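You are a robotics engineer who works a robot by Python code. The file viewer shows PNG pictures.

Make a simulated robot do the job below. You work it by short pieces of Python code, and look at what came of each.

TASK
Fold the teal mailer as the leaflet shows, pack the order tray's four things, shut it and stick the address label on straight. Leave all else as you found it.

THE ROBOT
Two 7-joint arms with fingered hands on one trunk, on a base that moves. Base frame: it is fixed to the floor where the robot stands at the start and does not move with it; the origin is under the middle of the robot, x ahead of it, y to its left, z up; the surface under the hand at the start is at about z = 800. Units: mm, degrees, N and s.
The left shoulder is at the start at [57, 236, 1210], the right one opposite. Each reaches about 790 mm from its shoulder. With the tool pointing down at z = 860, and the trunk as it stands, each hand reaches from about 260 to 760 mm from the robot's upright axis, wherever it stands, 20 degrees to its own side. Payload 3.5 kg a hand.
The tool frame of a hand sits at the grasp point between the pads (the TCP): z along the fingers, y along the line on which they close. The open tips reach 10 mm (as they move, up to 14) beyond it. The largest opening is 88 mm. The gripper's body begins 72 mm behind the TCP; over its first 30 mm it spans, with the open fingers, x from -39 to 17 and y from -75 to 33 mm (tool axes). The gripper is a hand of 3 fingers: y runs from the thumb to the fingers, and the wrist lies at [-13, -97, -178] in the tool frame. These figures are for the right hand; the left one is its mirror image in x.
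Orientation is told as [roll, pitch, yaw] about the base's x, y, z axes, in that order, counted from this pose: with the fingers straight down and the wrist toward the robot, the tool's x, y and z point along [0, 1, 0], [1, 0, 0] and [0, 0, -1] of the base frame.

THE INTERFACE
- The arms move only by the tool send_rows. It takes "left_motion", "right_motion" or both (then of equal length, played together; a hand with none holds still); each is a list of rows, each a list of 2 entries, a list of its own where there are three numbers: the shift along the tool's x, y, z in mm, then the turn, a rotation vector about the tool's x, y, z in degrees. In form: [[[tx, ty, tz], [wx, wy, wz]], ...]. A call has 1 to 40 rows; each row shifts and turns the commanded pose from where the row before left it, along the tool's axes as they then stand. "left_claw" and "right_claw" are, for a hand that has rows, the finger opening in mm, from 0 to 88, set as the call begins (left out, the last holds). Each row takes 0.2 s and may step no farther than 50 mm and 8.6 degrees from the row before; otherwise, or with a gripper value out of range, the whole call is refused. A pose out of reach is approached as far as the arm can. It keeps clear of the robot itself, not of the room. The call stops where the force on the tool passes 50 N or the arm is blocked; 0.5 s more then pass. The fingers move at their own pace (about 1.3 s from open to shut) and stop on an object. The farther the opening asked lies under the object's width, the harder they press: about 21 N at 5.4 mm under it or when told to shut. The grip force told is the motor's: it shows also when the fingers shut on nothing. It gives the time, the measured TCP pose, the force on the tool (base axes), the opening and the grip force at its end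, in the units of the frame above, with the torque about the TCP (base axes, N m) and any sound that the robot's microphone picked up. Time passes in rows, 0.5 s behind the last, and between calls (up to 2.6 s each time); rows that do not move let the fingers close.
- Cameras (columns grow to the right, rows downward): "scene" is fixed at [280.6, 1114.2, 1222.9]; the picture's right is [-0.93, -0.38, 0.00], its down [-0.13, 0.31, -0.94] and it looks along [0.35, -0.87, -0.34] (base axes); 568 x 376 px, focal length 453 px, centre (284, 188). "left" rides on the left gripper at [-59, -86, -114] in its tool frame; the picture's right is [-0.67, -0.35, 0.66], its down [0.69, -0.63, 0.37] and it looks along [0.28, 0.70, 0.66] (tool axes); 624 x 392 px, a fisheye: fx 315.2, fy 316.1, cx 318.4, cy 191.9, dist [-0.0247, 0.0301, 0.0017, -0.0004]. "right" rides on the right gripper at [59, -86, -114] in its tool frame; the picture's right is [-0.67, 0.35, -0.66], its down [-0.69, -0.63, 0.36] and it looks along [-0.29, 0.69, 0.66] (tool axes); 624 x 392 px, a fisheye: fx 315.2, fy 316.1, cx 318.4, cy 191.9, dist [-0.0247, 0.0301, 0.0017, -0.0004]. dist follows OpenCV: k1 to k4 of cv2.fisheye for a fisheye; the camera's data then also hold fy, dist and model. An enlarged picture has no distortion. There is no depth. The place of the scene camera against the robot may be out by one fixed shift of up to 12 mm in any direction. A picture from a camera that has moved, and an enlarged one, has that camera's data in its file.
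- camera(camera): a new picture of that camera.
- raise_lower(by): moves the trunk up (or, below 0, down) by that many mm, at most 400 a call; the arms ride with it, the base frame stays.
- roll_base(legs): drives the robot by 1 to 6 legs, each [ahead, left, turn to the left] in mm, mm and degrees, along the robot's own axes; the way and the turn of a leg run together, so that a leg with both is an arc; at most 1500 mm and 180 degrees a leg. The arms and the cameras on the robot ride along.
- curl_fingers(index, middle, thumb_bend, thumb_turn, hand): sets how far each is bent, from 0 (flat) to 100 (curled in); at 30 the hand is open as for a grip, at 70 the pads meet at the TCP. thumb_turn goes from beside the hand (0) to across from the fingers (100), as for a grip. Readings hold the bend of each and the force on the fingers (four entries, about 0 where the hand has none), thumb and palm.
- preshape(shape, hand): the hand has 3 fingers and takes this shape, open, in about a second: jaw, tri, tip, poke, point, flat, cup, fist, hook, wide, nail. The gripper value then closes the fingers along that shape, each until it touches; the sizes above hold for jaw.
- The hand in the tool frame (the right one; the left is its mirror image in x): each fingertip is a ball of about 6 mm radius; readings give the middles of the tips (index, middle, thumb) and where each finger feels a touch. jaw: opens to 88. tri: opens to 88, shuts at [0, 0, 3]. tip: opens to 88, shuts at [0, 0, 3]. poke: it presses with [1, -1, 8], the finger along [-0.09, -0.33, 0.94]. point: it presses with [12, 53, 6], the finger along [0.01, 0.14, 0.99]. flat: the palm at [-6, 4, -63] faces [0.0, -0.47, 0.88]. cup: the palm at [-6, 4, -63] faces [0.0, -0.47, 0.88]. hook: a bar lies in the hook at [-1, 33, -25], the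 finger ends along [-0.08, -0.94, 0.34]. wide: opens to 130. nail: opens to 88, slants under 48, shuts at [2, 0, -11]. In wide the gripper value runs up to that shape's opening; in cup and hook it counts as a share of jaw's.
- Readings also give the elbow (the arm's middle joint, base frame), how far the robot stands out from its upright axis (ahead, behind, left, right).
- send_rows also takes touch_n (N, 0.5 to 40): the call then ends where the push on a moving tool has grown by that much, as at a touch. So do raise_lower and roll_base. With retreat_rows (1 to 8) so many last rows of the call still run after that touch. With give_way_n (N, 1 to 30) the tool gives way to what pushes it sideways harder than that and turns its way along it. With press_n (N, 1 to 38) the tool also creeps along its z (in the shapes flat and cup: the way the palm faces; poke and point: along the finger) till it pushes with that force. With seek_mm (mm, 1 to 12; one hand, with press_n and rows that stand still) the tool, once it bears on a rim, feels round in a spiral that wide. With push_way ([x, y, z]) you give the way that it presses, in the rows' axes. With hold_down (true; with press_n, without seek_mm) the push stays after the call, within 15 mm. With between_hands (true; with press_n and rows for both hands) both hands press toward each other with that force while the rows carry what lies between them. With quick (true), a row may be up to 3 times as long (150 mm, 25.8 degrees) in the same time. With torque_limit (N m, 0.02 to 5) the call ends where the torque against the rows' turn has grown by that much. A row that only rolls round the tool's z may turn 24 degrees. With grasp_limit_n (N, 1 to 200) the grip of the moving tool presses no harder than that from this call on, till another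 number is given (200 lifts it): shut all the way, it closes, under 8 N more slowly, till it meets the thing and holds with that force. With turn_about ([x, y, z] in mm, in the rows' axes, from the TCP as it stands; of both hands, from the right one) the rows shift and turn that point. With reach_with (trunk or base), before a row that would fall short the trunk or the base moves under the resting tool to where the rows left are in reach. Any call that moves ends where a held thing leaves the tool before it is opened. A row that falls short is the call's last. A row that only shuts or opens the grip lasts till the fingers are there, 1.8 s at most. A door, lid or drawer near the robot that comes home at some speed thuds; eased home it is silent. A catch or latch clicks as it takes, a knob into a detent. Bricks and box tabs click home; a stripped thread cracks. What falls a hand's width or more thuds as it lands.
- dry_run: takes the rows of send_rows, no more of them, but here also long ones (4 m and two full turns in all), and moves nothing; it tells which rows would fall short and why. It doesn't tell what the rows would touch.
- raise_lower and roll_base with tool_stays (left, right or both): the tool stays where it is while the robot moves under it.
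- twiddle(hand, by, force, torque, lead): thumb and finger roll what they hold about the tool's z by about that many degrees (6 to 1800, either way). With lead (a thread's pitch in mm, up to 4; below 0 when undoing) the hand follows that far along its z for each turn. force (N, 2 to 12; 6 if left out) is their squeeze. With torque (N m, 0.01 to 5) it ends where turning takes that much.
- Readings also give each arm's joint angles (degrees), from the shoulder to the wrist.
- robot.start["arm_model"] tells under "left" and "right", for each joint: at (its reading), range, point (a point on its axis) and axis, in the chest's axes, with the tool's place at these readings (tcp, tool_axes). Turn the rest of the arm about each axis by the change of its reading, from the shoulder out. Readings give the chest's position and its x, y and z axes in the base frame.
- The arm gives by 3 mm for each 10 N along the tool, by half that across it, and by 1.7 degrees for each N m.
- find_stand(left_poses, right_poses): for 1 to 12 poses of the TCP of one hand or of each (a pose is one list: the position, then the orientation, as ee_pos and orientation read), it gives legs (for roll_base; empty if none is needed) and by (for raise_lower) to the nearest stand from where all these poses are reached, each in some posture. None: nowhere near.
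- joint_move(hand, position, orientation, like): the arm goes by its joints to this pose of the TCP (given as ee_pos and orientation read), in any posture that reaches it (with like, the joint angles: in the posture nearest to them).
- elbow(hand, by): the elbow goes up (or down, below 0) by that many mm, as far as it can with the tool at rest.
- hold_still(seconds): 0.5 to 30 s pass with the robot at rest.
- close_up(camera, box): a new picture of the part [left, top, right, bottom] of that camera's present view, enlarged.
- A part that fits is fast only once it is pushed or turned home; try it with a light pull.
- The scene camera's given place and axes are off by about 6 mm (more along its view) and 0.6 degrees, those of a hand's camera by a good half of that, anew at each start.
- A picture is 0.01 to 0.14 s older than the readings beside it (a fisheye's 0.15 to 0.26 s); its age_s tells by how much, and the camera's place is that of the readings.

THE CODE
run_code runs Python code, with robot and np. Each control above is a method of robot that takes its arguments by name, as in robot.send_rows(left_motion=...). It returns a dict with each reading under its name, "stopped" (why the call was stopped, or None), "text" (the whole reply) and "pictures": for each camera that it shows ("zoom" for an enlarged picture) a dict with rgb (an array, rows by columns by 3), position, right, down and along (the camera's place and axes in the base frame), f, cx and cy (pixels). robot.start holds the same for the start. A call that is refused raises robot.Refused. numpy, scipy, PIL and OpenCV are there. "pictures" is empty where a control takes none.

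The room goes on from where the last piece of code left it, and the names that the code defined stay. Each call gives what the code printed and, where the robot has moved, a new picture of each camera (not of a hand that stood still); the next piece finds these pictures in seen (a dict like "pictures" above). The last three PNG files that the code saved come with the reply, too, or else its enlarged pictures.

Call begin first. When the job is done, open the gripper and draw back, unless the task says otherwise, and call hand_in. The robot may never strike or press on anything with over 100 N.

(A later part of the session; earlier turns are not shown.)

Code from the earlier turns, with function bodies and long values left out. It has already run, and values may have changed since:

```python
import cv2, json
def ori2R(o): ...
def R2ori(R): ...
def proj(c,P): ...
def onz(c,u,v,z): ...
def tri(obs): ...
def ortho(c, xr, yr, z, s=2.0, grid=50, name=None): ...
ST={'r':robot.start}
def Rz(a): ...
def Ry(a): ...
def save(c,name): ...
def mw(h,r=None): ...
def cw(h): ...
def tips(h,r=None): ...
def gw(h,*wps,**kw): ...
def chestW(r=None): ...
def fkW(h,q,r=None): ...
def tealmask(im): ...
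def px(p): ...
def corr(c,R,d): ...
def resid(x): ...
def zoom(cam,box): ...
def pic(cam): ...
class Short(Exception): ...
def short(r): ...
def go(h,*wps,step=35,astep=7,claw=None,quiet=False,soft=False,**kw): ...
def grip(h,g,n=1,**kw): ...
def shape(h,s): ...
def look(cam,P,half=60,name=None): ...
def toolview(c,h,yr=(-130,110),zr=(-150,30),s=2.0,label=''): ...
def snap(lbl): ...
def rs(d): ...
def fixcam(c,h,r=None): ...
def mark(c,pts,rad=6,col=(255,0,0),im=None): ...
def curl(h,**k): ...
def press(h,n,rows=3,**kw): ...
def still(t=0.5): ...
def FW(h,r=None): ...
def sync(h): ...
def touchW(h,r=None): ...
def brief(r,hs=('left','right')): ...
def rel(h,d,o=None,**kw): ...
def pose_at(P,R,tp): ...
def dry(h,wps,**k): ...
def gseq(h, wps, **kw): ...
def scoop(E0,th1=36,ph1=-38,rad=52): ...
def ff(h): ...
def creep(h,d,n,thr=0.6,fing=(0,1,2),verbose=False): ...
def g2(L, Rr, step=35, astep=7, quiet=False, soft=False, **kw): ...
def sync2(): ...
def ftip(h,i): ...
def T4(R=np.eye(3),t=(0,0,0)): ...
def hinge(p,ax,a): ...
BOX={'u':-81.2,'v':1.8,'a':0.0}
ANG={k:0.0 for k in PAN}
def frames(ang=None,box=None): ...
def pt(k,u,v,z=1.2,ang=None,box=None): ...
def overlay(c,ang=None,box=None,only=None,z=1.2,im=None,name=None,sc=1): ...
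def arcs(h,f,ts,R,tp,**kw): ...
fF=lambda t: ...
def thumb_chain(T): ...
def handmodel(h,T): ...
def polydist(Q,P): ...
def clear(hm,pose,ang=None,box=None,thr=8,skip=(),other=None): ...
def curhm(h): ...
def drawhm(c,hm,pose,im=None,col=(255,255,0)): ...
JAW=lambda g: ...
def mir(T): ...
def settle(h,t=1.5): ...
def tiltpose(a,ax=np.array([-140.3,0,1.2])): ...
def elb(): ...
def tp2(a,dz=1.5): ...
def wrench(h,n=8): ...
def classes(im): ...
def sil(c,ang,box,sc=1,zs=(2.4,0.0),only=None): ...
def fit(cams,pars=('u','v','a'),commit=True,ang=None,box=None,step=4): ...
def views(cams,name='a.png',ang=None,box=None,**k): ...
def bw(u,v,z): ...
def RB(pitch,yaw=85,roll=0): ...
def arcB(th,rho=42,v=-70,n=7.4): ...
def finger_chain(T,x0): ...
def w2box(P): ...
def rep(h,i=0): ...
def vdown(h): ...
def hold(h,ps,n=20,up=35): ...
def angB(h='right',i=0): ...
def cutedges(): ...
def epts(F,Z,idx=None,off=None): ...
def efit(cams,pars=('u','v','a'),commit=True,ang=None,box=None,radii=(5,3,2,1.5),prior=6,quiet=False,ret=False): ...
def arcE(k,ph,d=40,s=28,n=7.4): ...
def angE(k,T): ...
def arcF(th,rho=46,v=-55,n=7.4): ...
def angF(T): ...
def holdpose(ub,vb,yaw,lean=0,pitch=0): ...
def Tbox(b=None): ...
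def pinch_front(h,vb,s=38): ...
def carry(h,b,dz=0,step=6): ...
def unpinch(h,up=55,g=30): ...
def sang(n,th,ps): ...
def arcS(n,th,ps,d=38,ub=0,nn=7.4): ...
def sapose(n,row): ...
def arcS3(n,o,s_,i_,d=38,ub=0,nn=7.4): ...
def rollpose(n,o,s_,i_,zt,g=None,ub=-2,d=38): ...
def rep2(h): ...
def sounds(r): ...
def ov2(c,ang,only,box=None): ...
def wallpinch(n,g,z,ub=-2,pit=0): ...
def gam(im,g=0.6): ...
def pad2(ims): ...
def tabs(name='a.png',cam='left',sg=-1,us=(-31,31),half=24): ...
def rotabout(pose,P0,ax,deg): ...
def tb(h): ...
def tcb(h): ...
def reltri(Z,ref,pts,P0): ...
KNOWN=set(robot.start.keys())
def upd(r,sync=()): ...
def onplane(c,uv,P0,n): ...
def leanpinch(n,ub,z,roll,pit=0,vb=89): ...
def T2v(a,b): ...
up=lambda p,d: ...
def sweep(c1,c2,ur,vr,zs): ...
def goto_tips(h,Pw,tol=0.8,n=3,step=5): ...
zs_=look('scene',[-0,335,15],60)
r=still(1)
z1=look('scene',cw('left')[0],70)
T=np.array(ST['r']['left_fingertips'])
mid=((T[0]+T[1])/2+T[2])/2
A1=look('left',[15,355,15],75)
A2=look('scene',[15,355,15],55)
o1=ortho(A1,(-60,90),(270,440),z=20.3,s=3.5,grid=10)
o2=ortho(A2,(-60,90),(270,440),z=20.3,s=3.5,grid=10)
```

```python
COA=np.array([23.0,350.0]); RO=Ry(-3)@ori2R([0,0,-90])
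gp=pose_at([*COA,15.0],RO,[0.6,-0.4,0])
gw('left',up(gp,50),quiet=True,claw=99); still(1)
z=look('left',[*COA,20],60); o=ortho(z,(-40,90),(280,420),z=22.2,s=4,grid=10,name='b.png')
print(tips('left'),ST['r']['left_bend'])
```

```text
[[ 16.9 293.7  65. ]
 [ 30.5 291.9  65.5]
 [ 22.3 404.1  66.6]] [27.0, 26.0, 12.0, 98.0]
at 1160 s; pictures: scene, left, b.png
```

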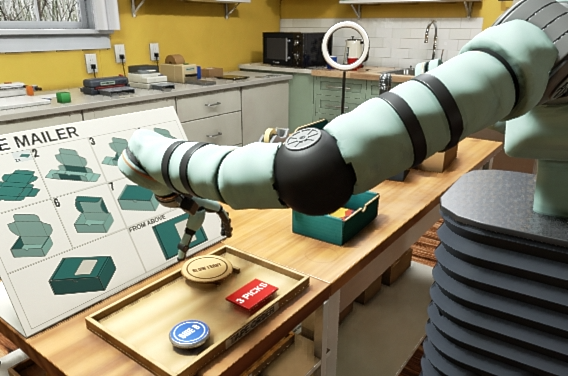

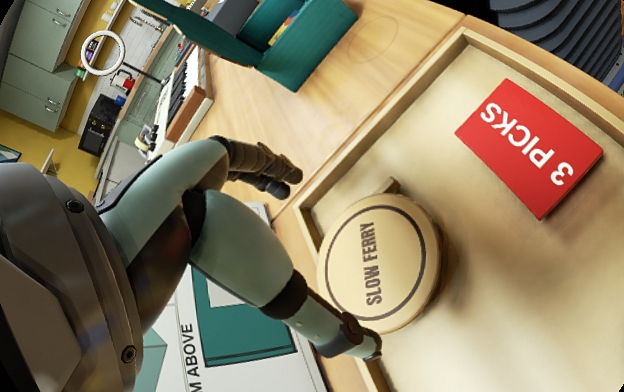

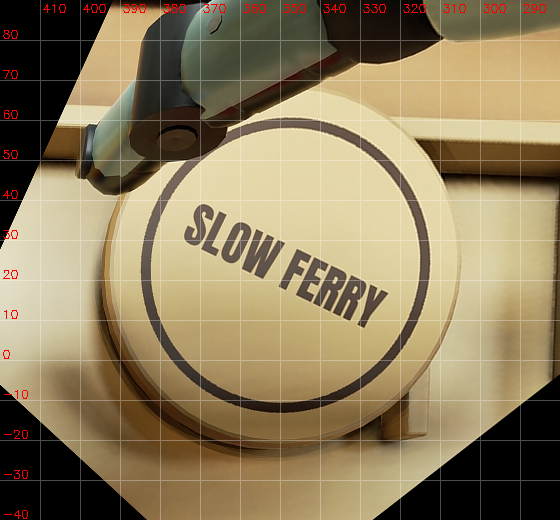

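```python
goto_tips('left',[23.0,348.7,30],n=1,step=10); goto_tips('left',[23.0,348.7,16.0])
r=grip('left',0,n=9,grasp_limit_n=5); brief(r,('left',)); print(r['left_fingertips'],r['left_touch'],r['left_bend'])
z1=look('scene',[23,349,25],55); save(z1,'a.png')
rel('left',[0,0,6],step=3,quiet=True)
for k in range(5):
    r=still(2); print(r['left_finger_gap'],r['left_fingertips'],r['left_touch'],r['left_bend'],ff('left'))
z2=look('scene',[23,349,25],55); save(z2,'b.png')
```

```text
tips [ 17.3 295.1  28.5  30.9 293.3  29.   22.5 405.5  30.3] [0.  0.  0.1] [ 0.  -1.1  0.1]
tips [ 18.1 295.9  16.1  31.7 294.1  16.6  23.4 406.3  17.7] [0. 0. 0.] [-1.3  0.6  0.2]
t=1167.3 l: p=[ 23.3 349.8  14.4] o=[  2.9   0.1 -89.9] F=[0.1 0.1 1. ] gap=79.4 ff=[3.7, 1.8, 0.1, 0.1, 5.6, 0.0] touch=[[17.8, 307.7, 20.3], [30.5, 308.0, 15.5], [21.8, 395.2, 21.4]]
[[-4.9, 50.0, 2.0], [9.1, 42.9, 3.0], [0.3, -51.6, 1.0]] [[-5.3, 42.1, -6.2], [7.2, 41.8, -0.8], [-1.1, -45.4, -7.0]] [30.0, 36.0, 34.0, 97.0]
79.1 [[-4.9, 50.0, 2.0], [9.1, 42.9, 3.0], [-0.7, -50.9, 0.6]] [[-5.0, 43.0, -5.3], [8.5, 42.3, -2.7], [-1.5, -45.4, -5.6]] [30.0, 36.0, 34.0, 97.0] [3.6 1.7 5.1]
80.5 [[-4.8, 49.2, 1.9], [9.1, 42.9, 3.0], [-0.2, -51.0, 0.8]] [[-5.2, 42.4, -6.8], [7.5, 43.2, -3.7], [-1.0, -44.9, -6.0]] [31.0, 36.0, 34.0, 97.0] [3.2 1.9 4.7]
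80.4 [[-4.8, 49.2, 1.9], [9.1, 42.9, 3.0], [-1.4, -51.6, 0.6]] [[-5.1, 42.8, -6.9], [7.2, 43.5, -4.7], [-1.7, -43.8, -6.2]] [31.0, 36.0, 34.0, 97.0] [3.2 1.8 4.6]
79.1 [[-4.6, 50.0, 2.0], [9.0, 42.5, 3.9], [0.4, -48.7, 0.7]] [[-4.7, 43.6, -4.9], [8.0, 43.1, -4.1], [-1.2, -44.4, -6.5]] [29.0, 36.0, 36.0, 97.0] [4.6 2.9 7.3]
79.1 [[-4.6, 50.0, 2.0], [9.0, 42.5, 3.9], [0.4, -48.7, 0.7]] [[-4.9, 44.2, -4.9], [7.6, 43.2, -3.9], [-1.6, -44.3, -6.6]] [29.0, 36.0, 36.0, 97.0] [4.7 2.7 7.3]
at 1178 s; pictures: scene, left, a.png, b.png
```

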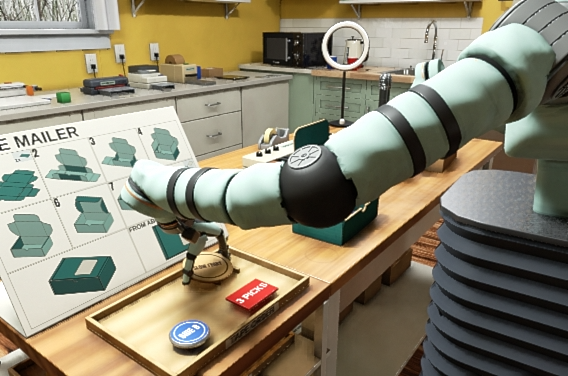

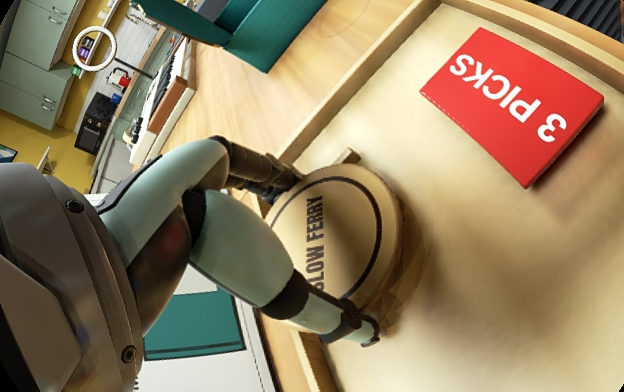

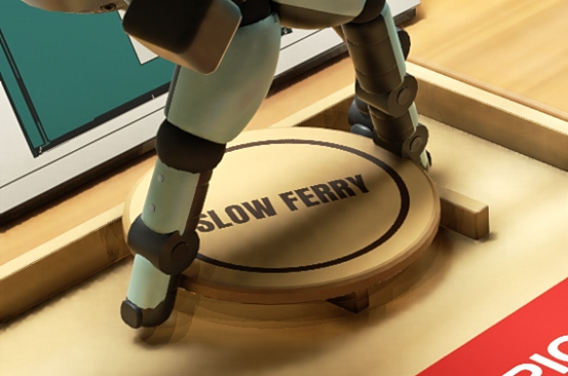

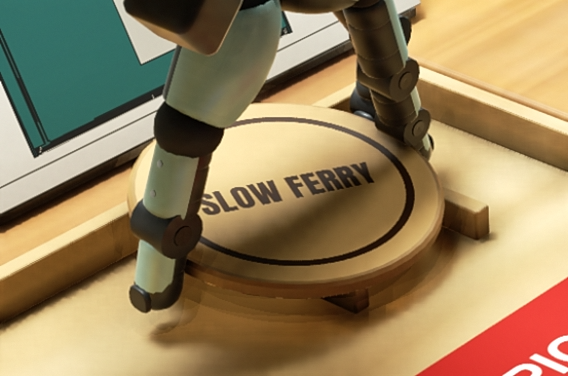

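```python
def chk(h='left'):
    r=ST['r']; print(' ',mw(h)[0],r[h+'_finger_gap'],r.get(h+'_touch'),ff(h)); return ff(h)[2]>1
sync('left'); p,R=cw('left')
gw('left',(p+[0,0,22],R),step=6,quiet=True); ok=chk()
if ok: gw('left',([-25,290,45],[0,0,-65]),step=12,astep=4,quiet=True); ok=chk()
if ok: gw('left',([-58,190,45],[0,0,-35]),step=14,astep=4,quiet=True); ok=chk()
still(0.5); chk()
z2=look('scene',mw('left')[0],70); save(z2,'b.png')
T=np.array(ST['r']['left_fingertips']); T2=T+np.array([[0,5,0],[0,5,0],[0,-5,0]])
for yaw in (-28,-35):
    for dz in (0,30,60): print(yaw,dz,clear(handmodel('left',T2),(bw(0,0,16+dz),RB(0,yaw)),thr=8))
```

```text
[ 20.2 351.2  41.7] 79.1 [[-4.5, 44.1, -4.7], [8.2, 42.9, -4.4], [-0.4, -44.7, -7.1]] [4.8 2.8 7.2]
  [-24.7 288.1  45.7] 79.2 [[-5.6, 43.7, -5.1], [7.3, 43.5, -4.5], [-1.2, -44.1, -6.0]] [4.4 2.3 6.7]
  [-58.7 187.3  45.6] 80.5 [[-4.8, 43.5, -6.4], [6.6, 43.3, -4.7], [-1.0, -45.2, -4.8]] [3.4 1.4 4.5]
  [-58.6 187.3  45.7] 80.5 [[-5.0, 43.1, -6.0], [6.7, 42.2, -4.9], [0.0, -44.7, -5.2]] [3.3 1.3 4.4]
-28 0 {'midtip-base': 3.7, 'idxtip-base': 5.4, 'thumbtip-base': 7.2, 'thumb-F': 7.8, 'thumbtip-F': 3.7, 'midtip-B': 1.3, 'mid-B': 1.3, 'mid-lid': 7.6, 'midtip-table': 6.1, 'idxtip-table': 7.8}
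-28 30 {'thumbtip-F': 5.8, 'midtip-B': 2.9, 'mid-B': 2.9, 'midtip-lid': 3.8, 'mid-lid': 3.2}
-28 60 {'midtip-lid': 4.5, 'mid-lid': 4.5}
-35 0 {'midtip-base': 3.7, 'idxtip-base': 5.4, 'thumbtip-base': 7.2, 'thumbtip-F': 7.3, 'midtip-B': 3.7, 'mid-B': 3.7, 'midtip-table': 6.1, 'idxtip-table': 7.8}
-35 30 {'midtip-B': 5.3, 'mid-B': 5.3, 'midtip-lid': 6.1, 'mid-lid': 5.6}
-35 60 {'midtip-lid': 6.8, 'mid-lid': 6.8}
at 1185 s; pictures: scene, left, b.png
```

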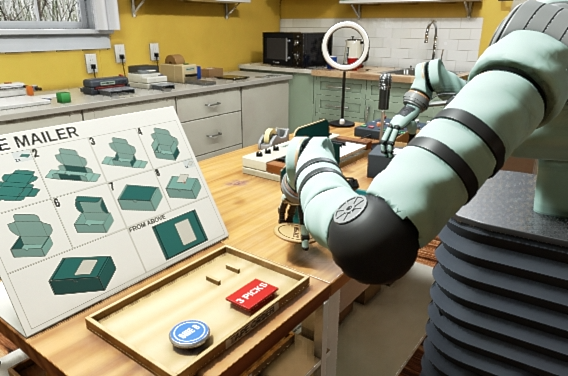

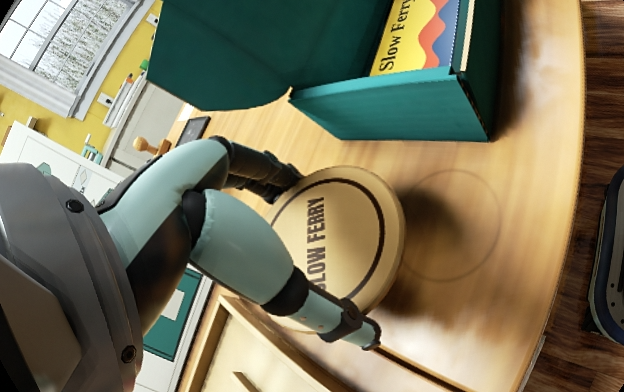

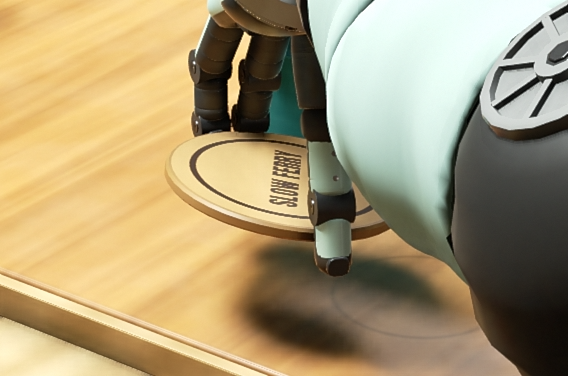

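```python
pl=(bw(-1,0,16),RB(0,-30))
gw('left',([-60,187,82],pl[1]),(pl[0]+[-3,0,66],pl[1]),step=14,astep=4,quiet=True); ok=chk()
cs=[pic('left'),pic('right')]; efit(cs,('u','v','a'),prior=3,radii=(3,2,1.5),commit=False)
if ok:
    gw('left',up(pl,16),step=8,quiet=True); chk()
    for dz in (11,7,4,2,0.5,-1):
        r=gw('left',up(pl,dz),quiet=True,step=3,soft=True); print(dz,w2box(mw('left')[0]),FW('left'),ff('left'),r.get('left_touch'))
        if FW('left')[2]>1.3: break
z=look('left',bw(0,0,22),70); save(z,'a.png'); z=look('right',bw(0,0,22),70); save(z,'b.png')
```

```text
[-62.    8.7  82.3] 80.5 [[-4.7, 42.5, -5.4], [7.2, 42.4, -5.2], [-1.2, -44.9, -5.2]] [3.2 1.3 4.4]
efit {'u': '-52.3~0.2', 'v': '9.7~0.2', 'a': '1.2~0.1'} n 168 med 0.53
t=1190.2 STOP=stopped in row 7 (left hand): the held thing left the tool; the commanded pose is now the measured one l: p=[-55.6   9.5  42.8] o=[ -0.2  -0.2 -28.6] F=[ 0.8  1.  -0.5] gap=69.3 ff=[0.0, 0.0, 0.1, 0.0, 0.0, 0.1]
Traceback (most recent call last):
  File "code168", line 5, in <module>
    gw('left',up(pl,16),step=8,quiet=True); chk()
    ~~^^^^^^^^^^^^^^^^^^^^^^^^^^^^^^^^^^^^
  File "code9", line 23, in gw
    return go(h,*out,**kw)
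  File "code15", line 18, in go
    if (short(r) or (r['stopped'] and 'touch_n' not in kw)) and not soft: raise Short()
                                                                          ^^^^^^^^^^^^^
Short
at 1190 s; pictures: scene, left
```

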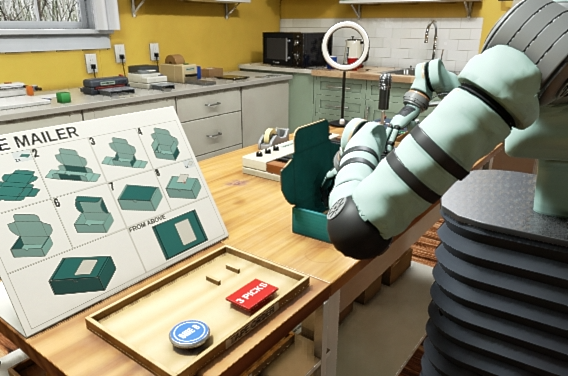

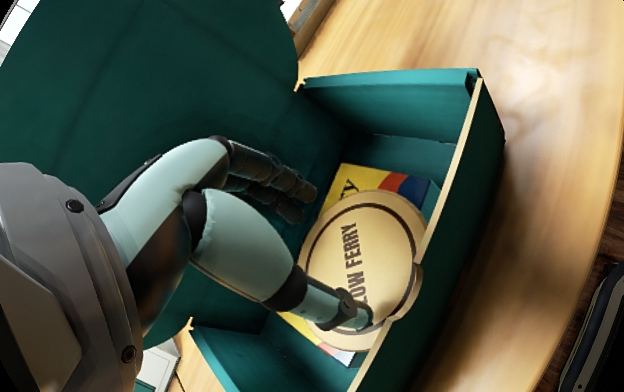

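```python
sync('left'); grip('left',60,n=2); rel('left',[-5,0,55],quiet=True,step=15)
shape('left','jaw'); sync('left')
gw('left',(bw(20,45,150),RB(22,-45,8)),quiet=True); still(1)
print(clear(curhm('left'),cw('left'),thr=15))
def boxtop(cam,z,name):
    c=look(cam,bw(0,0,20),95); H,W=140*4,200*4
    U=70-(np.arange(H)+.5)/4; V=100-(np.arange(W)+.5)/4; UU,VV=np.meshgrid(U,V,indexing='ij'); F=frames()['base']
    P=np.stack([UU,VV,np.full_like(UU,z)],-1)@F[:3,:3].T+F[:3,3]; uv=proj(c,P).astype(np.float32)-.5
    im=np.ascontiguousarray(gam(cv2.remap(c['rgb'],uv[...,0],uv[...,1],cv2.INTER_CUBIC),0.7))
    for u in range(-60,61,20): cv2.line(im,(0,(70-u)*4),(W,(70-u)*4),(255,255,255),1); cv2.putText(im,str(u),(2,(70-u)*4-2),0,0.45,(255,0,0),1)
    for v in range(-80,81,20): cv2.line(im,((100-v)*4,0),((100-v)*4,H),(255,255,255),1); cv2.putText(im,str(v),((100-v)*4+2,12),0,0.45,(255,0,0),1)
    save(im,name); return c
cs=[pic('left'),pic('right'),look('scene',[-50,0,80],130)]; efit(cs,('u','v','a','B','lid'),prior=3,radii=(4,3,2,1.5))
c=boxtop('left',24,'a.png')
```

```text
left jaw [[-4.9, 49.0, 3.6], [10.0, 50.2, 3.3], [0.8, -49.5, 0.8]] [31.0, 30.0, 35.0, 97.0] 80.7
{'idx-lid': 8.9, 'midtip-lid': -7.0, 'idxtip-lid': 8.3, 'mid-lid': -7.5, 'idx-tuck': 12.0, 'palm-tuck': 3.8, 'mid-tuck': -7.6}
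efit {'u': '-54.7~0.2', 'v': '8.2~0.1', 'a': '1.8~0.1', 'B': '88.3~0.5', 'lid': '-5.8~0.7'} n 174 med 0.63
at 1201 s; pictures: scene, left, a.png
```

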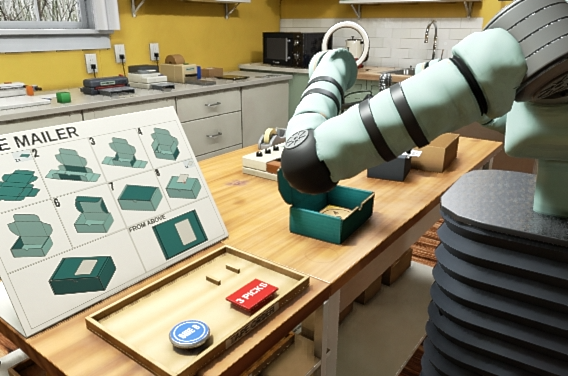

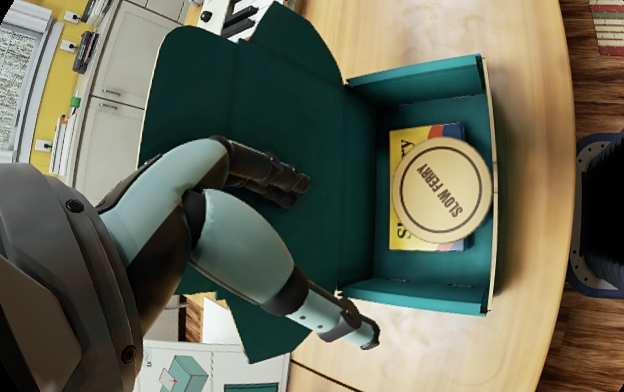

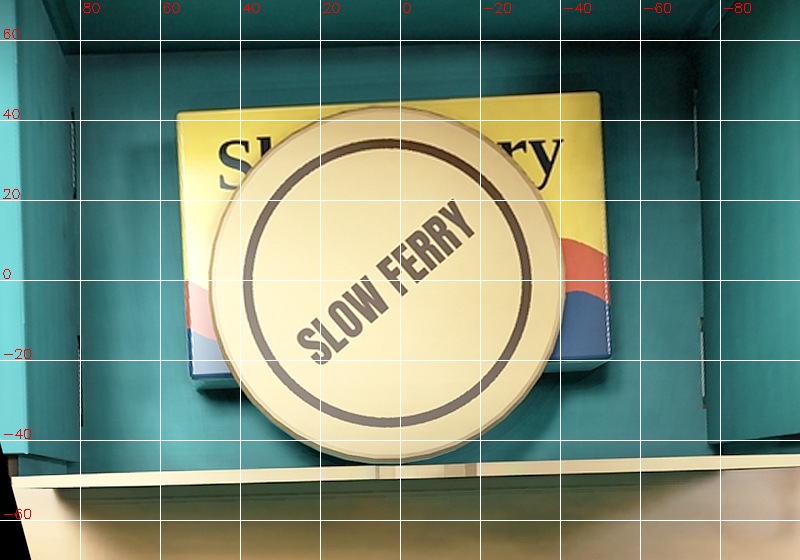

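```python
sync('left'); rel('left',[-35,10,0],quiet=True,step=12)
PK=np.array([-90.0,363.5]); RP=ori2R([0,0,-92.5]); gp=pose_at([*PK,16],RP,[0.8,0,3])
dry('left',[([-95,200,130],[0,0,-70]),up(gp,50),gp]);
gw('left',([-95,200,130],[0,0,-70]),up(gp,45),quiet=True,claw=84,grasp_limit_n=8); settle('left',1)
z=look('left',[*PK,20],55); o=ortho(z,(-145,-35),(300,430),z=20,s=4,grid=10,name='b.png')
print(tips('left'))
cs=[pic('right'),look('scene',[-50,0,80],130)]; efit(cs,('u','v','a','B','lid'),prior=3,radii=(4,3,2,1.5))
```

```text
12 every row is in reach
left fingertips at the last pose, as now bent (base frame): [[538.0, 490.0, 817.0], [551.0, 485.0, 816.0], [570.0, 584.0, 817.0]]
left [[-5.0, 45.3, 2.5], [9.3, 48.0, 3.4], [0.3, -47.9, 2.3]] [33.0, 32.0, 32.0, 97.0] 83.6
[[-96.6 319.8  59.5]
 [-82.5 316.4  58.6]
 [-87.  412.6  59.3]]
efit {'u': '-55.8~0.2', 'v': '10.1~0.2', 'a': '2.0~0.1', 'B': '82.0~0.6', 'lid': '2.6~0.9'} n 141 med 0.56
at 1208 s; pictures: scene, left, b.png
```

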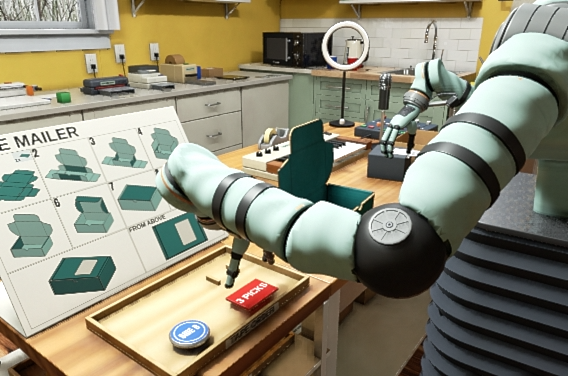

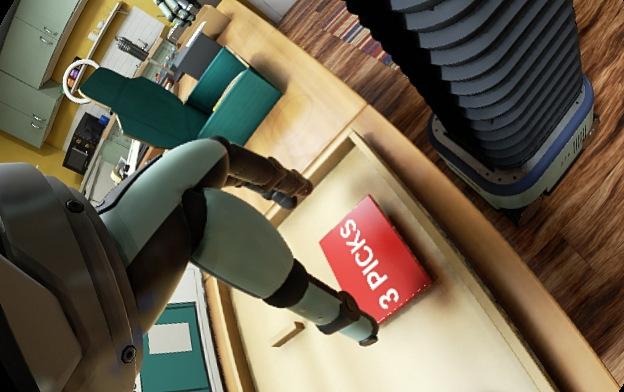

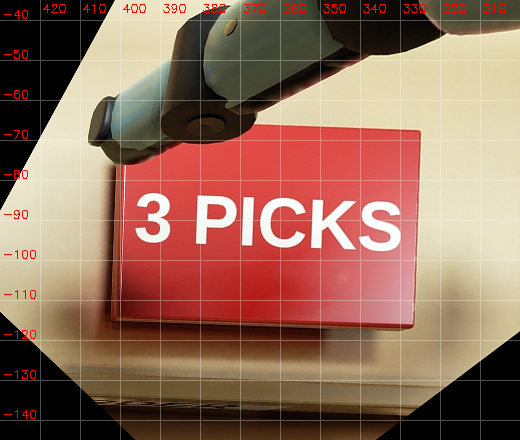

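```python
goto_tips('left',[-90.3,362.8,30],n=1,step=10); goto_tips('left',[-90.3,362.8,15.0])
r=grip('left',0,n=7,grasp_limit_n=7); brief(r,('left',)); print(r['left_fingertips'],r['left_touch'],r['left_bend'])
rel('left',[0,0,6],step=3,quiet=True)
for k in range(3):
    r=still(2); print(r['left_finger_gap'],r['left_fingertips'],r['left_touch'],r['left_bend'],ff('left'))
z2=look('left',[-90,363,25],55); save(z2,'b.png')
```

```text
tips [-98.8 318.   30.9 -84.6 314.7  30.  -89.2 410.9  30.9] [0.  0.  0.1] [-0.3  0.2  0.2]
tips [-99.2 320.   15.8 -85.1 316.6  14.9 -89.6 412.8  15.6] [0.  0.  0.1] [-0.1  0.3  0.3]
t=1215.2 l: p=[-92.3 364.8  18.1] o=[  0.   -0.2 -92.6] F=[0.1 0.1 0.1] gap=73.4 ff=[2.2, 3.2, 0.0, 0.1, 5.6, 0.1] touch=[[-99.5, 328.0, 21.0], [-84.7, 328.0, 17.4], [-91.4, 402.2, 19.7]]
[[-4.5, 42.9, 3.5], [9.1, 41.8, 2.9], [-0.2, -42.7, 3.5]] [[-5.5, 37.1, -2.8], [9.3, 36.4, 0.8], [-0.8, -37.4, -1.7]] [36.0, 38.0, 37.0, 98.0]
73.1 [[-4.5, 42.9, 3.5], [8.5, 40.1, 3.4], [-0.2, -42.7, 3.5]] [[-4.7, 38.3, -2.7], [9.3, 36.5, 0.1], [-0.3, -37.9, -1.8]] [36.0, 39.0, 37.0, 98.0] [2.1 2.9 5.3]
73.1 [[-4.5, 42.9, 3.5], [8.5, 40.1, 3.4], [-0.2, -42.7, 3.5]] [[-4.8, 37.9, -2.8], [9.2, 37.2, 1.3], [0.4, -38.1, -1.9]] [36.0, 39.0, 37.0, 98.0] [2.3 2.9 5.3]
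74.2 [[-3.7, 43.4, 3.1], [8.5, 40.1, 3.4], [-1.0, -42.2, 2.9]] [[-5.1, 36.8, -2.0], [8.4, 37.3, -0.2], [-1.1, -38.3, -1.6]] [34.0, 39.0, 37.0, 98.0] [3.  3.1 5.9]
at 1222 s; pictures: scene, left, b.png
```

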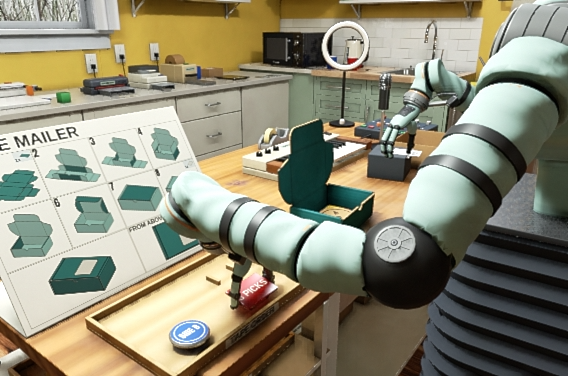

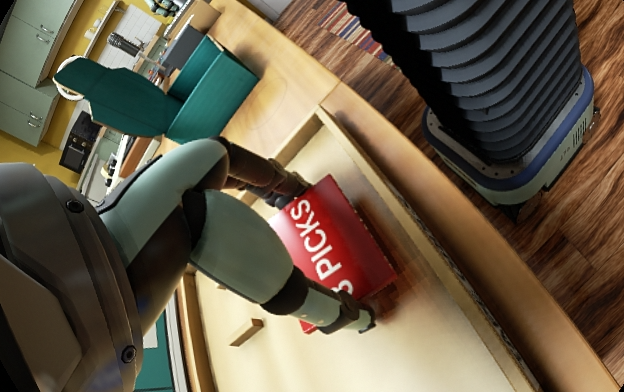

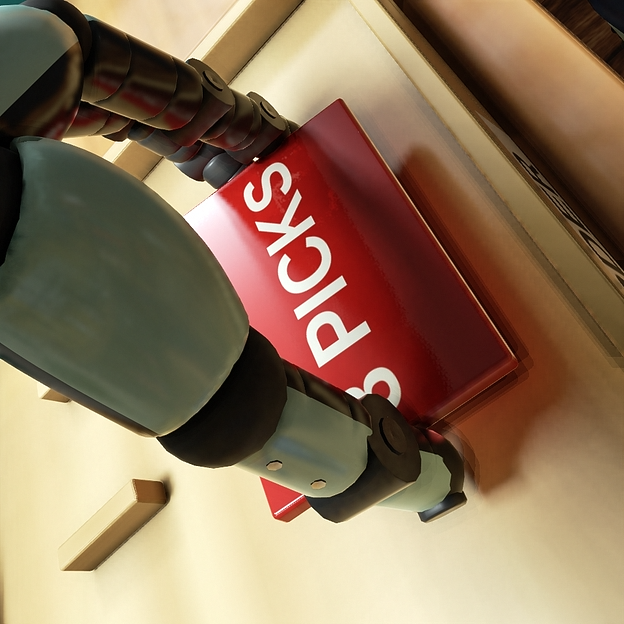

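```python
z1=look('scene',[-90,363,28],45); save(z1,'a.png')
r=still(2); print(r['left_finger_gap'],r['left_fingertips'],r['left_touch'],ff('left'))
z3=look('left',[-90,363,25],55); save(z3,'b.png')
```

```text
74.1 [[-3.7, 43.4, 3.1], [8.5, 40.1, 3.4], [-0.1, -42.8, 2.9]] [[-5.0, 37.2, -2.2], [8.9, 36.8, 0.2], [0.8, -37.3, -1.5]] [3.  3.1 5.9]
at 1224 s; pictures: scene, a.png, b.png
```

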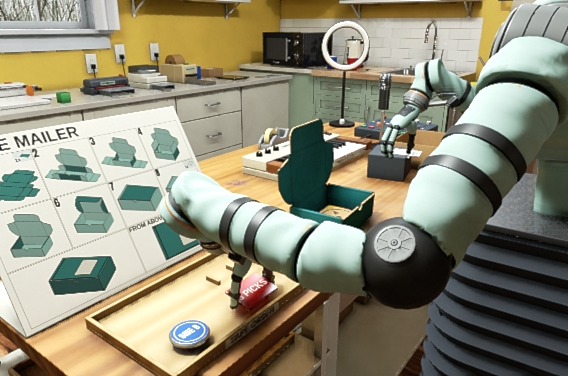

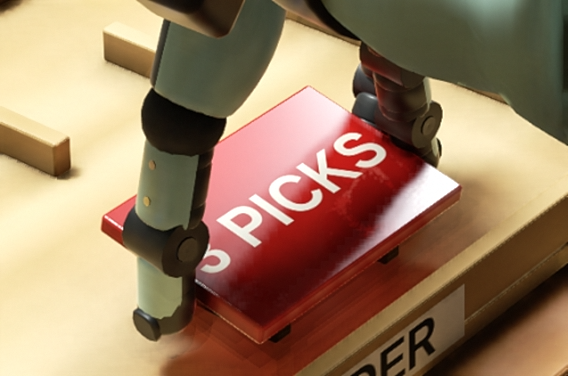

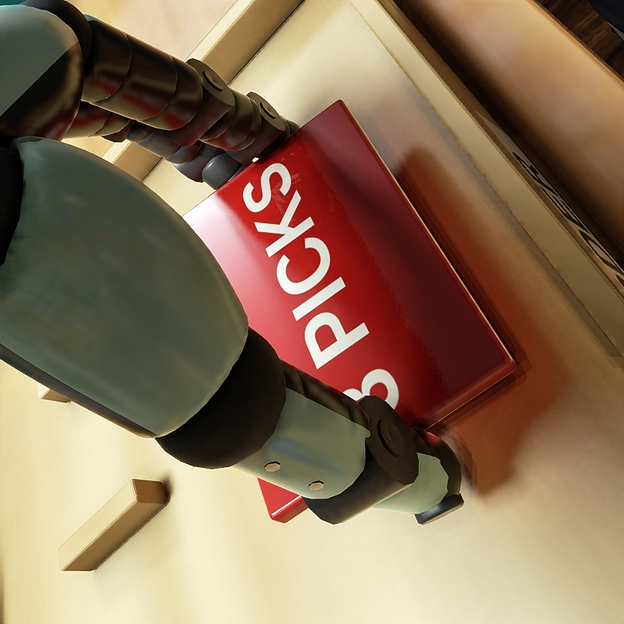

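```python
sync('left'); p,R=cw('left')
gw('left',(p+[0,0,22],R),step=8,quiet=True); ok=chk()
if ok: gw('left',([-70,280,46],[0,0,-50]),([-62,175,46],[0,0,0]),step=16,astep=5,quiet=True); ok=chk()
cs=[pic('left'),pic('right')]; efit(cs,('u','v','a','B','lid'),prior=3,radii=(4,3,2,1.5))
pl=(bw(1,-21,27),RB(0,0))
T=np.array(ST['r']['left_fingertips']); T2=T+np.array([[0,4,0],[0,4,0],[0,-4,0]])
cc=[clear(handmodel('left',T2),up(pl,dz),thr=6) for dz in (0,30,55)]; print(cc)
if ok and min([9]+[v for c in cc for v in c.values()])>0:
    gw('left',([-62,175,80],pl[1]),(pl[0]+[-4,0,53],pl[1]),up(pl,12),step=14,astep=4,quiet=True); ok=chk()
    for dz in (7,4,2,0.5,-1,-2):
        r=gw('left',up(pl,dz),quiet=True,step=3,soft=True); print(dz,w2box(mw('left')[0]),FW('left'),ff('left'),r.get('left_touch'))
        if FW('left')[2]>1.3 or r['stopped']: break
z=look('left',bw(0,0,22),70); save(z,'a.png')
```

```text
[-91.3 364.3  45.7] 74.1 [[-5.2, 36.9, -1.6], [9.5, 36.6, 0.1], [0.1, -38.1, -2.3]] [3.  2.9 5.9]
  [-63.8 175.5  47.2] 72.1 [[-5.1, 37.9, -3.1], [8.5, 38.2, -3.3], [-0.8, -36.9, -1.6]] [3.4 2.3 5.7]
efit {'u': '-56.7~0.5', 'v': '10.9~0.2', 'a': '1.8~0.2', 'B': '80.1~0.7', 'lid': '5.4~1.0'} n 110 med 0.58
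[{}, {}, {}]
  [-58.  -11.9  54.8] 77.8 [[-5.9, 42.0, 10.1], [9.1, 56.2, -32.8], [2.1, -63.1, 2.1]] [ 0.4  5.6 38.4]
  !! stops so far : 1, the hardest at 51 N
t=1235.3 STOP=stopped in row 2 (left hand): the force on the tool passed its limit at 51 N (the readings are from after the  l: p=[-55.8 -14.1  58.9] o=[-0.4  5.4  1. ] F=[-1.3  0.6 20.6] gap=71.2 ff=[0.0, 0.1, 0.0, 0.0, 20.8, 0.0] touch=[None, None, [-109.0, -13.0, 58.5]]
  stops so far: 1, the hardest at 51 N
7 [  0.1 -25.   58.9] [-1.3  0.6 20.6] [ 0.   0.1 20.8] [None, None, [2.0, -52.9, 5.4]]
at 1236 s; hardest force stop 51 N; pictures: scene, left, a.png
```

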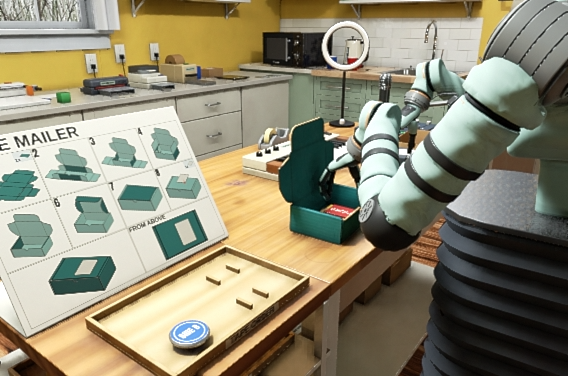

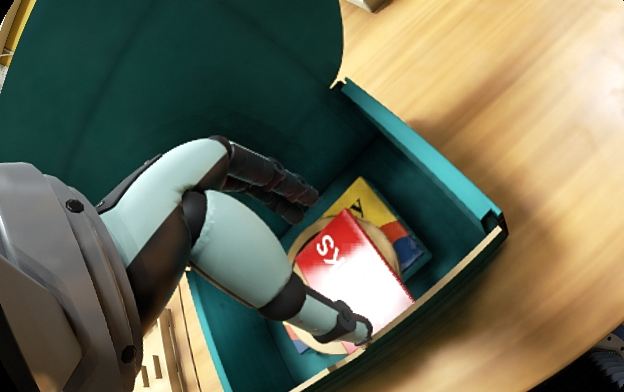

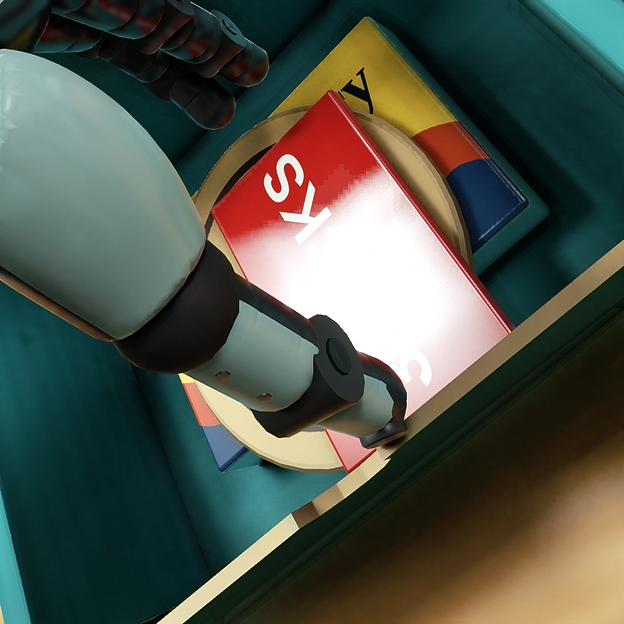

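```python
sync('left'); r=rel('left',[0,0,30],quiet=True,soft=True,step=8); sync('left'); r=rel('left',[-15,0,25],quiet=True,soft=True,step=12); sync('left')
V=(bw(-35,40,150),RB(22,-45,8)); print(clear(handmodel('left',JAW(80)),V,thr=20))
gw('left',V,quiet=True,claw=80); still(1)
c1=look('left',bw(0,0,30),100); c2=look('right',bw(0,0,30),100); c3=look('scene',bw(0,0,40),90)
save(gam(pad2([c1['rgb'],c2['rgb']]),0.7),'a.png'); save(c3,'b.png')
```

```text
!! stops so far : 1, the hardest at 51 N
  !! stops so far : 1, the hardest at 51 N
  !! stops so far : 1, the hardest at 51 N
  !! stops so far : 1, the hardest at 51 N
  !! stops so far : 1, the hardest at 51 N
{}
  !! stops so far : 1, the hardest at 51 N
  !! stops so far : 1, the hardest at 51 N
at 1245 s; pictures: scene, left, a.png, b.png
```

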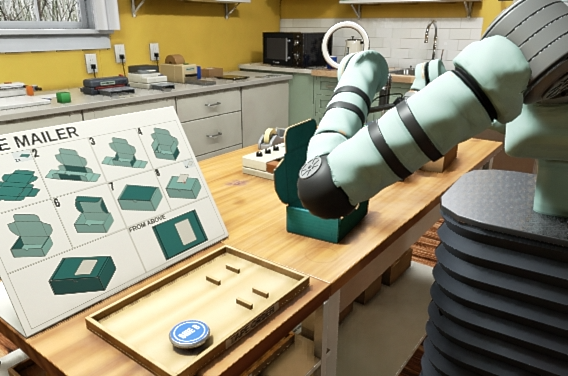

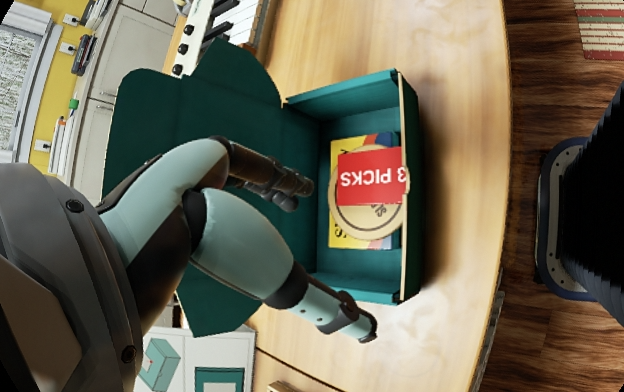

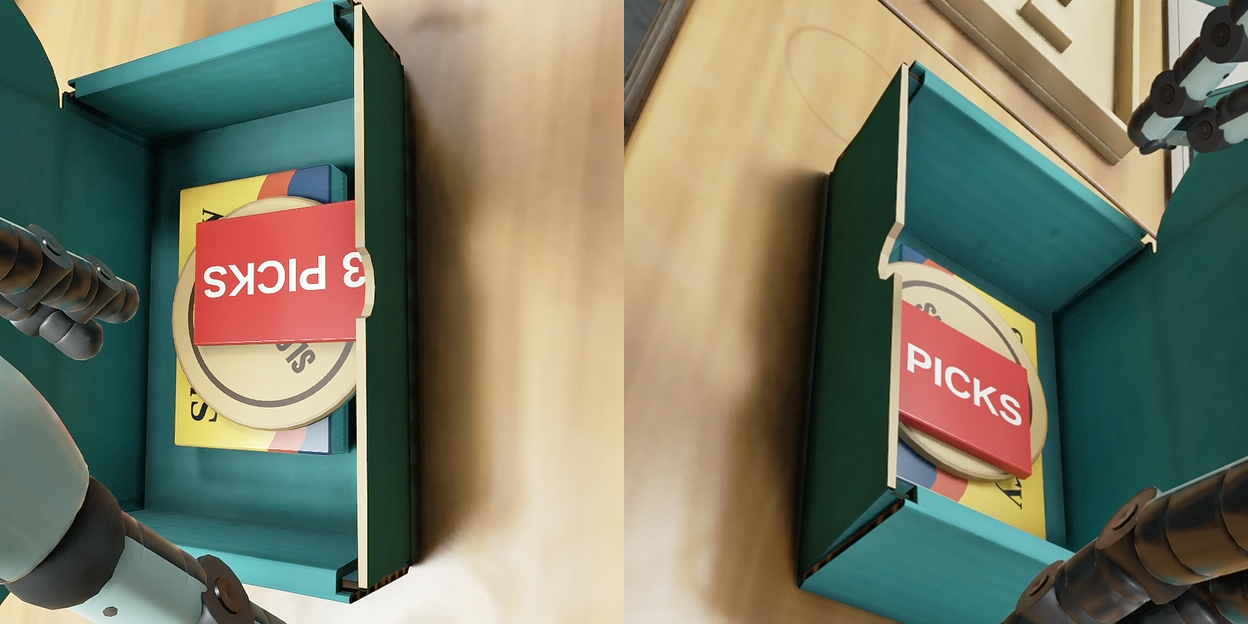

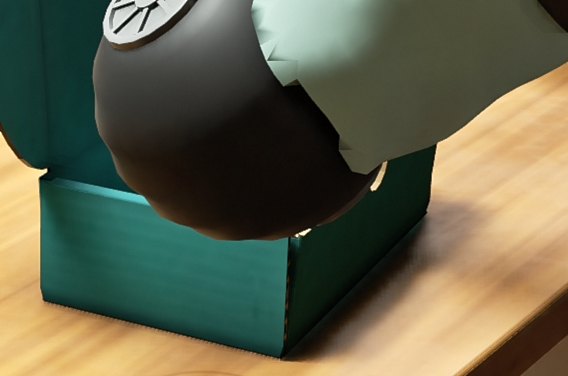

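```python
KNOWN.add('stops so far')
def brief(r,hs=('left','right')):
    s=f"t={r.get('time')}"+(f" STOP={r['stopped'][:110]}" if r.get('stopped') else '')
    for h in hs:
        p,R=mw(h,r); s+=f" {h[0]}: p={p} o={R2ori(R)} F={FW(h,r)} gap={r[h+'_finger_gap']} ff={r[h+'_finger forces']}"
        if h+'_touch' in r: s+=f" touch={touchW(h,r)}"
    print(s)
FL,e=tri([(c1,369,586),(c2,902-624,64)]); print('front top left outer',FL,e)
FR,e=tri([(c1,362,6),(c2,887-624,488)]); print('front top right outer',FR,e)
BL,e=tri([(c1,411,566),(c2,829-624,172),(c3,283,358)]); print('front bottom left',BL,e)
BR,e=tri([(c1,403,66),(c2,799-624,586),(c3,428,211)]); print('front bottom right',BR,e)
KL,e=tri([(c1,145,510),(c2,1052-624,313)]); print('inside back left',KL,e)
print('back bottom left outer',onz(c3,42,301,0), 'inside back right',onz(c1,152,142,2.4))
```

```text
front top left outer [-107.7   91.8   59.5] [np.float64(0.5), np.float64(0.5)]
front top right outer [-90.  -85.8  58.7] [np.float64(0.9), np.float64(0.9)]
front bottom left [-102.2   97.     0.9] [np.float64(1.3), np.float64(1.1), np.float64(0.4)]
front bottom right [-84.5 -89.    1.8] [np.float64(1.2), np.float64(0.4), np.float64(0.9)]
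inside back left [12.2 99.2  6.8] [np.float64(1.1), np.float64(1.1)]
back bottom left outer [ 16.6 108.7   0. ] inside back right [ 34.9 -70.1   2.4]
at 1245 s; pictures: none, as the robot has not moved
```

```python
cs=[pic('left'),pic('right'),c3]
efit(cs,('u','v','a','B','lid','F','oL','oR'),box={'u':-33.5,'v':9,'a':5.5},ang={'F':85,'B':84,'lid':0},prior=3,radii=(4,3,2,1.5))
views(cs[:2],'b.png'); views([c3],'c.png')
print(w2box(FL),w2box(FR),w2box(BL),w2box(BR))
c=boxtop('left',28,'a.png')
```

```text
efit {'u': '-33.3~0.2', 'v': '9.2~0.2', 'a': '5.5~0.1', 'B': '82.5~0.4', 'lid': '3.3~0.6', 'F': '91.6~0.5', 'oL': '89.8~0.6', 'oR': '90.2~0.7'} n 245 med 0.63
[-66.1  89.3  59.5] [-65.6 -89.2  58.7] [-60.2  94.    0.9] [-60.4 -92.9   1.8]
at 1245 s; pictures: b.png, c.png, a.png
```

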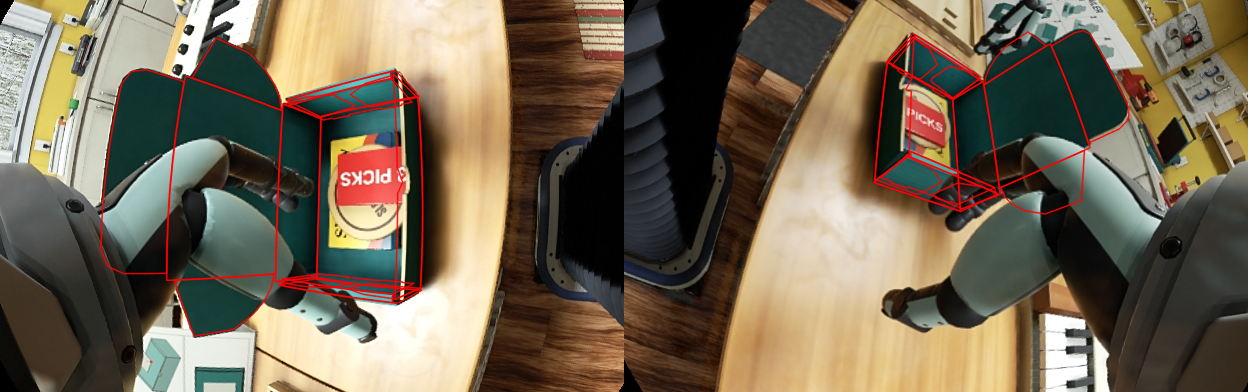

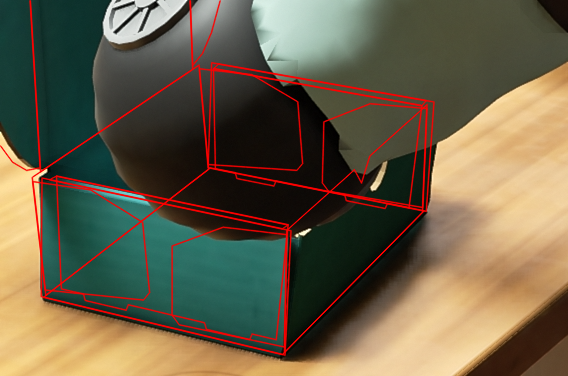

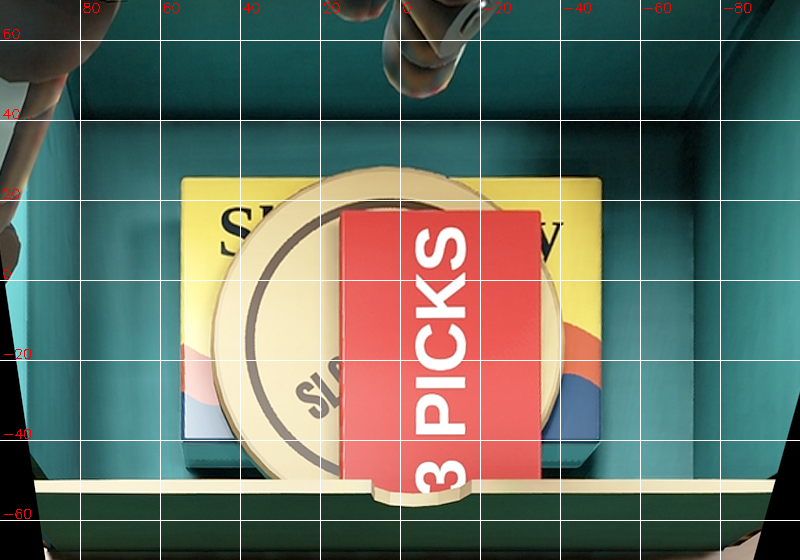

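```python
ANG['F']=84.5
WP=leanpinch('R',-5,35,8); hmR=handmodel('right',JAW(8))
print(clear(handmodel('right',JAW(30)),WP,thr=10))
DR=RB(0,-60,5); d0=pose_at(bw(-18,-2,34.5),DR,[2,0,3]); d1=pose_at(bw(4,-2,34.5),DR,[2,0,3])
for d in (d0,d1,up(d0,50)): print(clear(handmodel('left',JAW(0)),d,thr=20,other=(hmR,WP)))
gw('right',up(WP,65),quiet=True,claw=30); still(0.5)
z=look('right',bw(0,-88,50),60); efit([pic('right'),pic('left')],('u','v','a'),prior=3,radii=(3,2,1.5))
WP=leanpinch('R',-5,35,8)
gw('right',WP,quiet=True,step=12); r=grip('right',0,n=6,grasp_limit_n=8); rep2('right')
grip('left',0,n=6,grasp_limit_n=15); sync('left')
d0=pose_at(bw(-18,-2,34.5),RB(0,-60,5),[2,0,3])
gw('left',up(d0,60),up(d0,10),quiet=True,step=15); print(tb('left'),FW('left'))
```

```text
{}
{'idx-other': 15.8, 'palm-other': 15.8, 'mid-other': 14.9}
{'idx-other': 16.0, 'palm-other': 16.2, 'mid-other': 16.5}
{'mid-other': 18.6}
efit {'u': '-33.4~0.2', 'v': '9.9~0.2', 'a': '5.4~0.1'} n 163 med 0.55
  tips(box) [-10.3 -83.5  35.4] [  -6.3 -101.6   36.6] gap 6.4 ff [4.1 2.6 6.9] F [-0.   0.2  0.2]
[[-22.6  -0.7  44.6]
 [ -9.9   2.3  44.5]
 [-15.8  -0.1  46.9]] [ 0.6  0.1 -0.1]
at 1259 s; pictures: scene, right, left, 1747_zoom.png
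```

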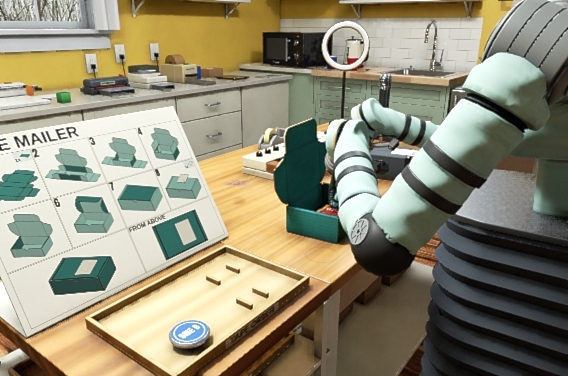

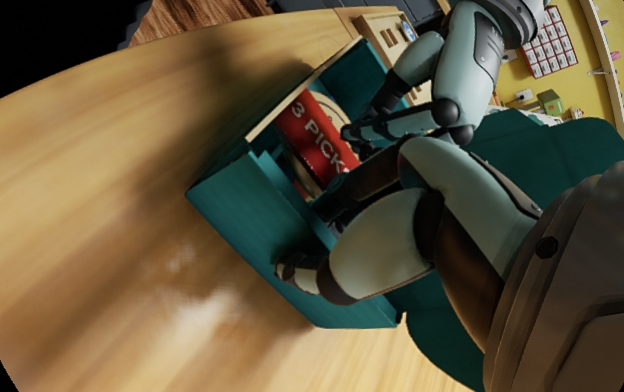

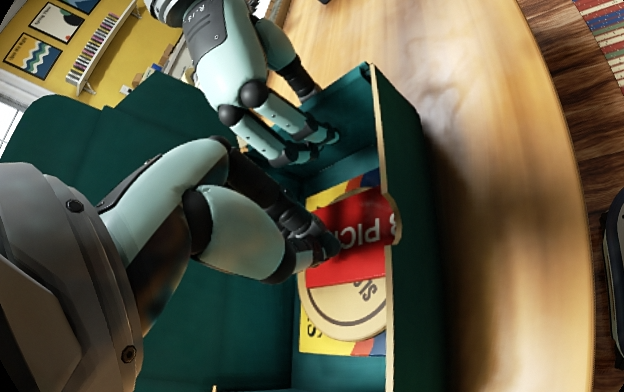

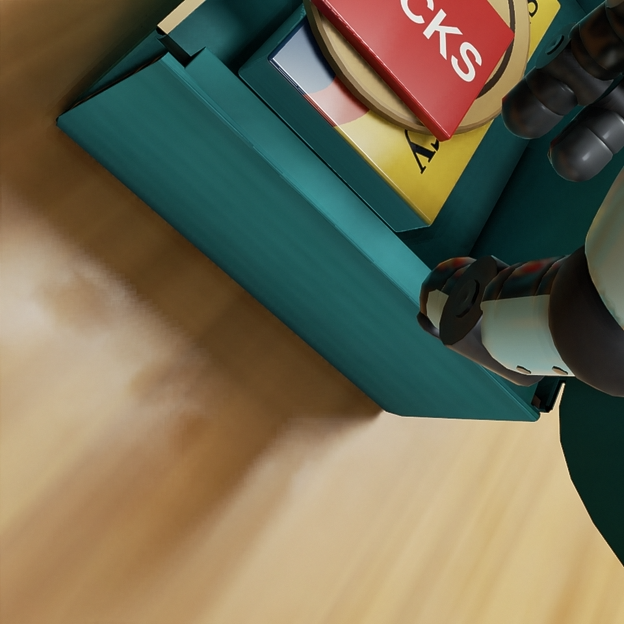

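```python
for i in range(12):
    r=rel('left',[0,0,-1.5 if i<5 else -1.0],quiet=True,soft=True)
    if FW('left')[2]>2.6: break
print(i,tb('left'),FW('left'))
dv=Rz(BOX['a'])@np.array([1,-0.15,0])
for k in range(4):
    r=rel('left',dv*5,quiet=True,soft=True,step=2.5); print(tb('left')[0],FW('left'),FW('right'))
rel('left',[0,0,12],quiet=True,soft=True,step=6); sync('left')
V=(bw(-25,75,140),RB(15,-60,8)); print(clear(handmodel('left',JAW(70)),V,thr=20,other=(curhm('right'),cw('right'))))
gw('left',(cw('left')[0]+[-10,0,45],cw('left')[1]),V,quiet=True); grip('left',70,n=4); still(0.5)
c=boxtop('left',26,'a.png')
```

```text
6 [[-20.8  -1.6  37.1]
 [ -8.1   1.4  37. ]
 [-14.   -0.9  39.4]] [-0.3  1.8  5.2]
[-16.6  -2.6  37. ] [ 0.  -0.2  3.2] [ 0.1  0.1 -1.1]
[-12.4  -3.4  36.8] [0.3 0.8 2.1] [ 0.4  0.2 -0.1]
[-7.6 -4.  36.3] [-1.4 -0.4  1.8] [-0.4  0.   0.5]
[-3.  -3.5 36.8] [0.  0.  0.4] [ 0.8 -0.1 -1. ]
{}
at 1271 s; pictures: scene, left, a.png
```

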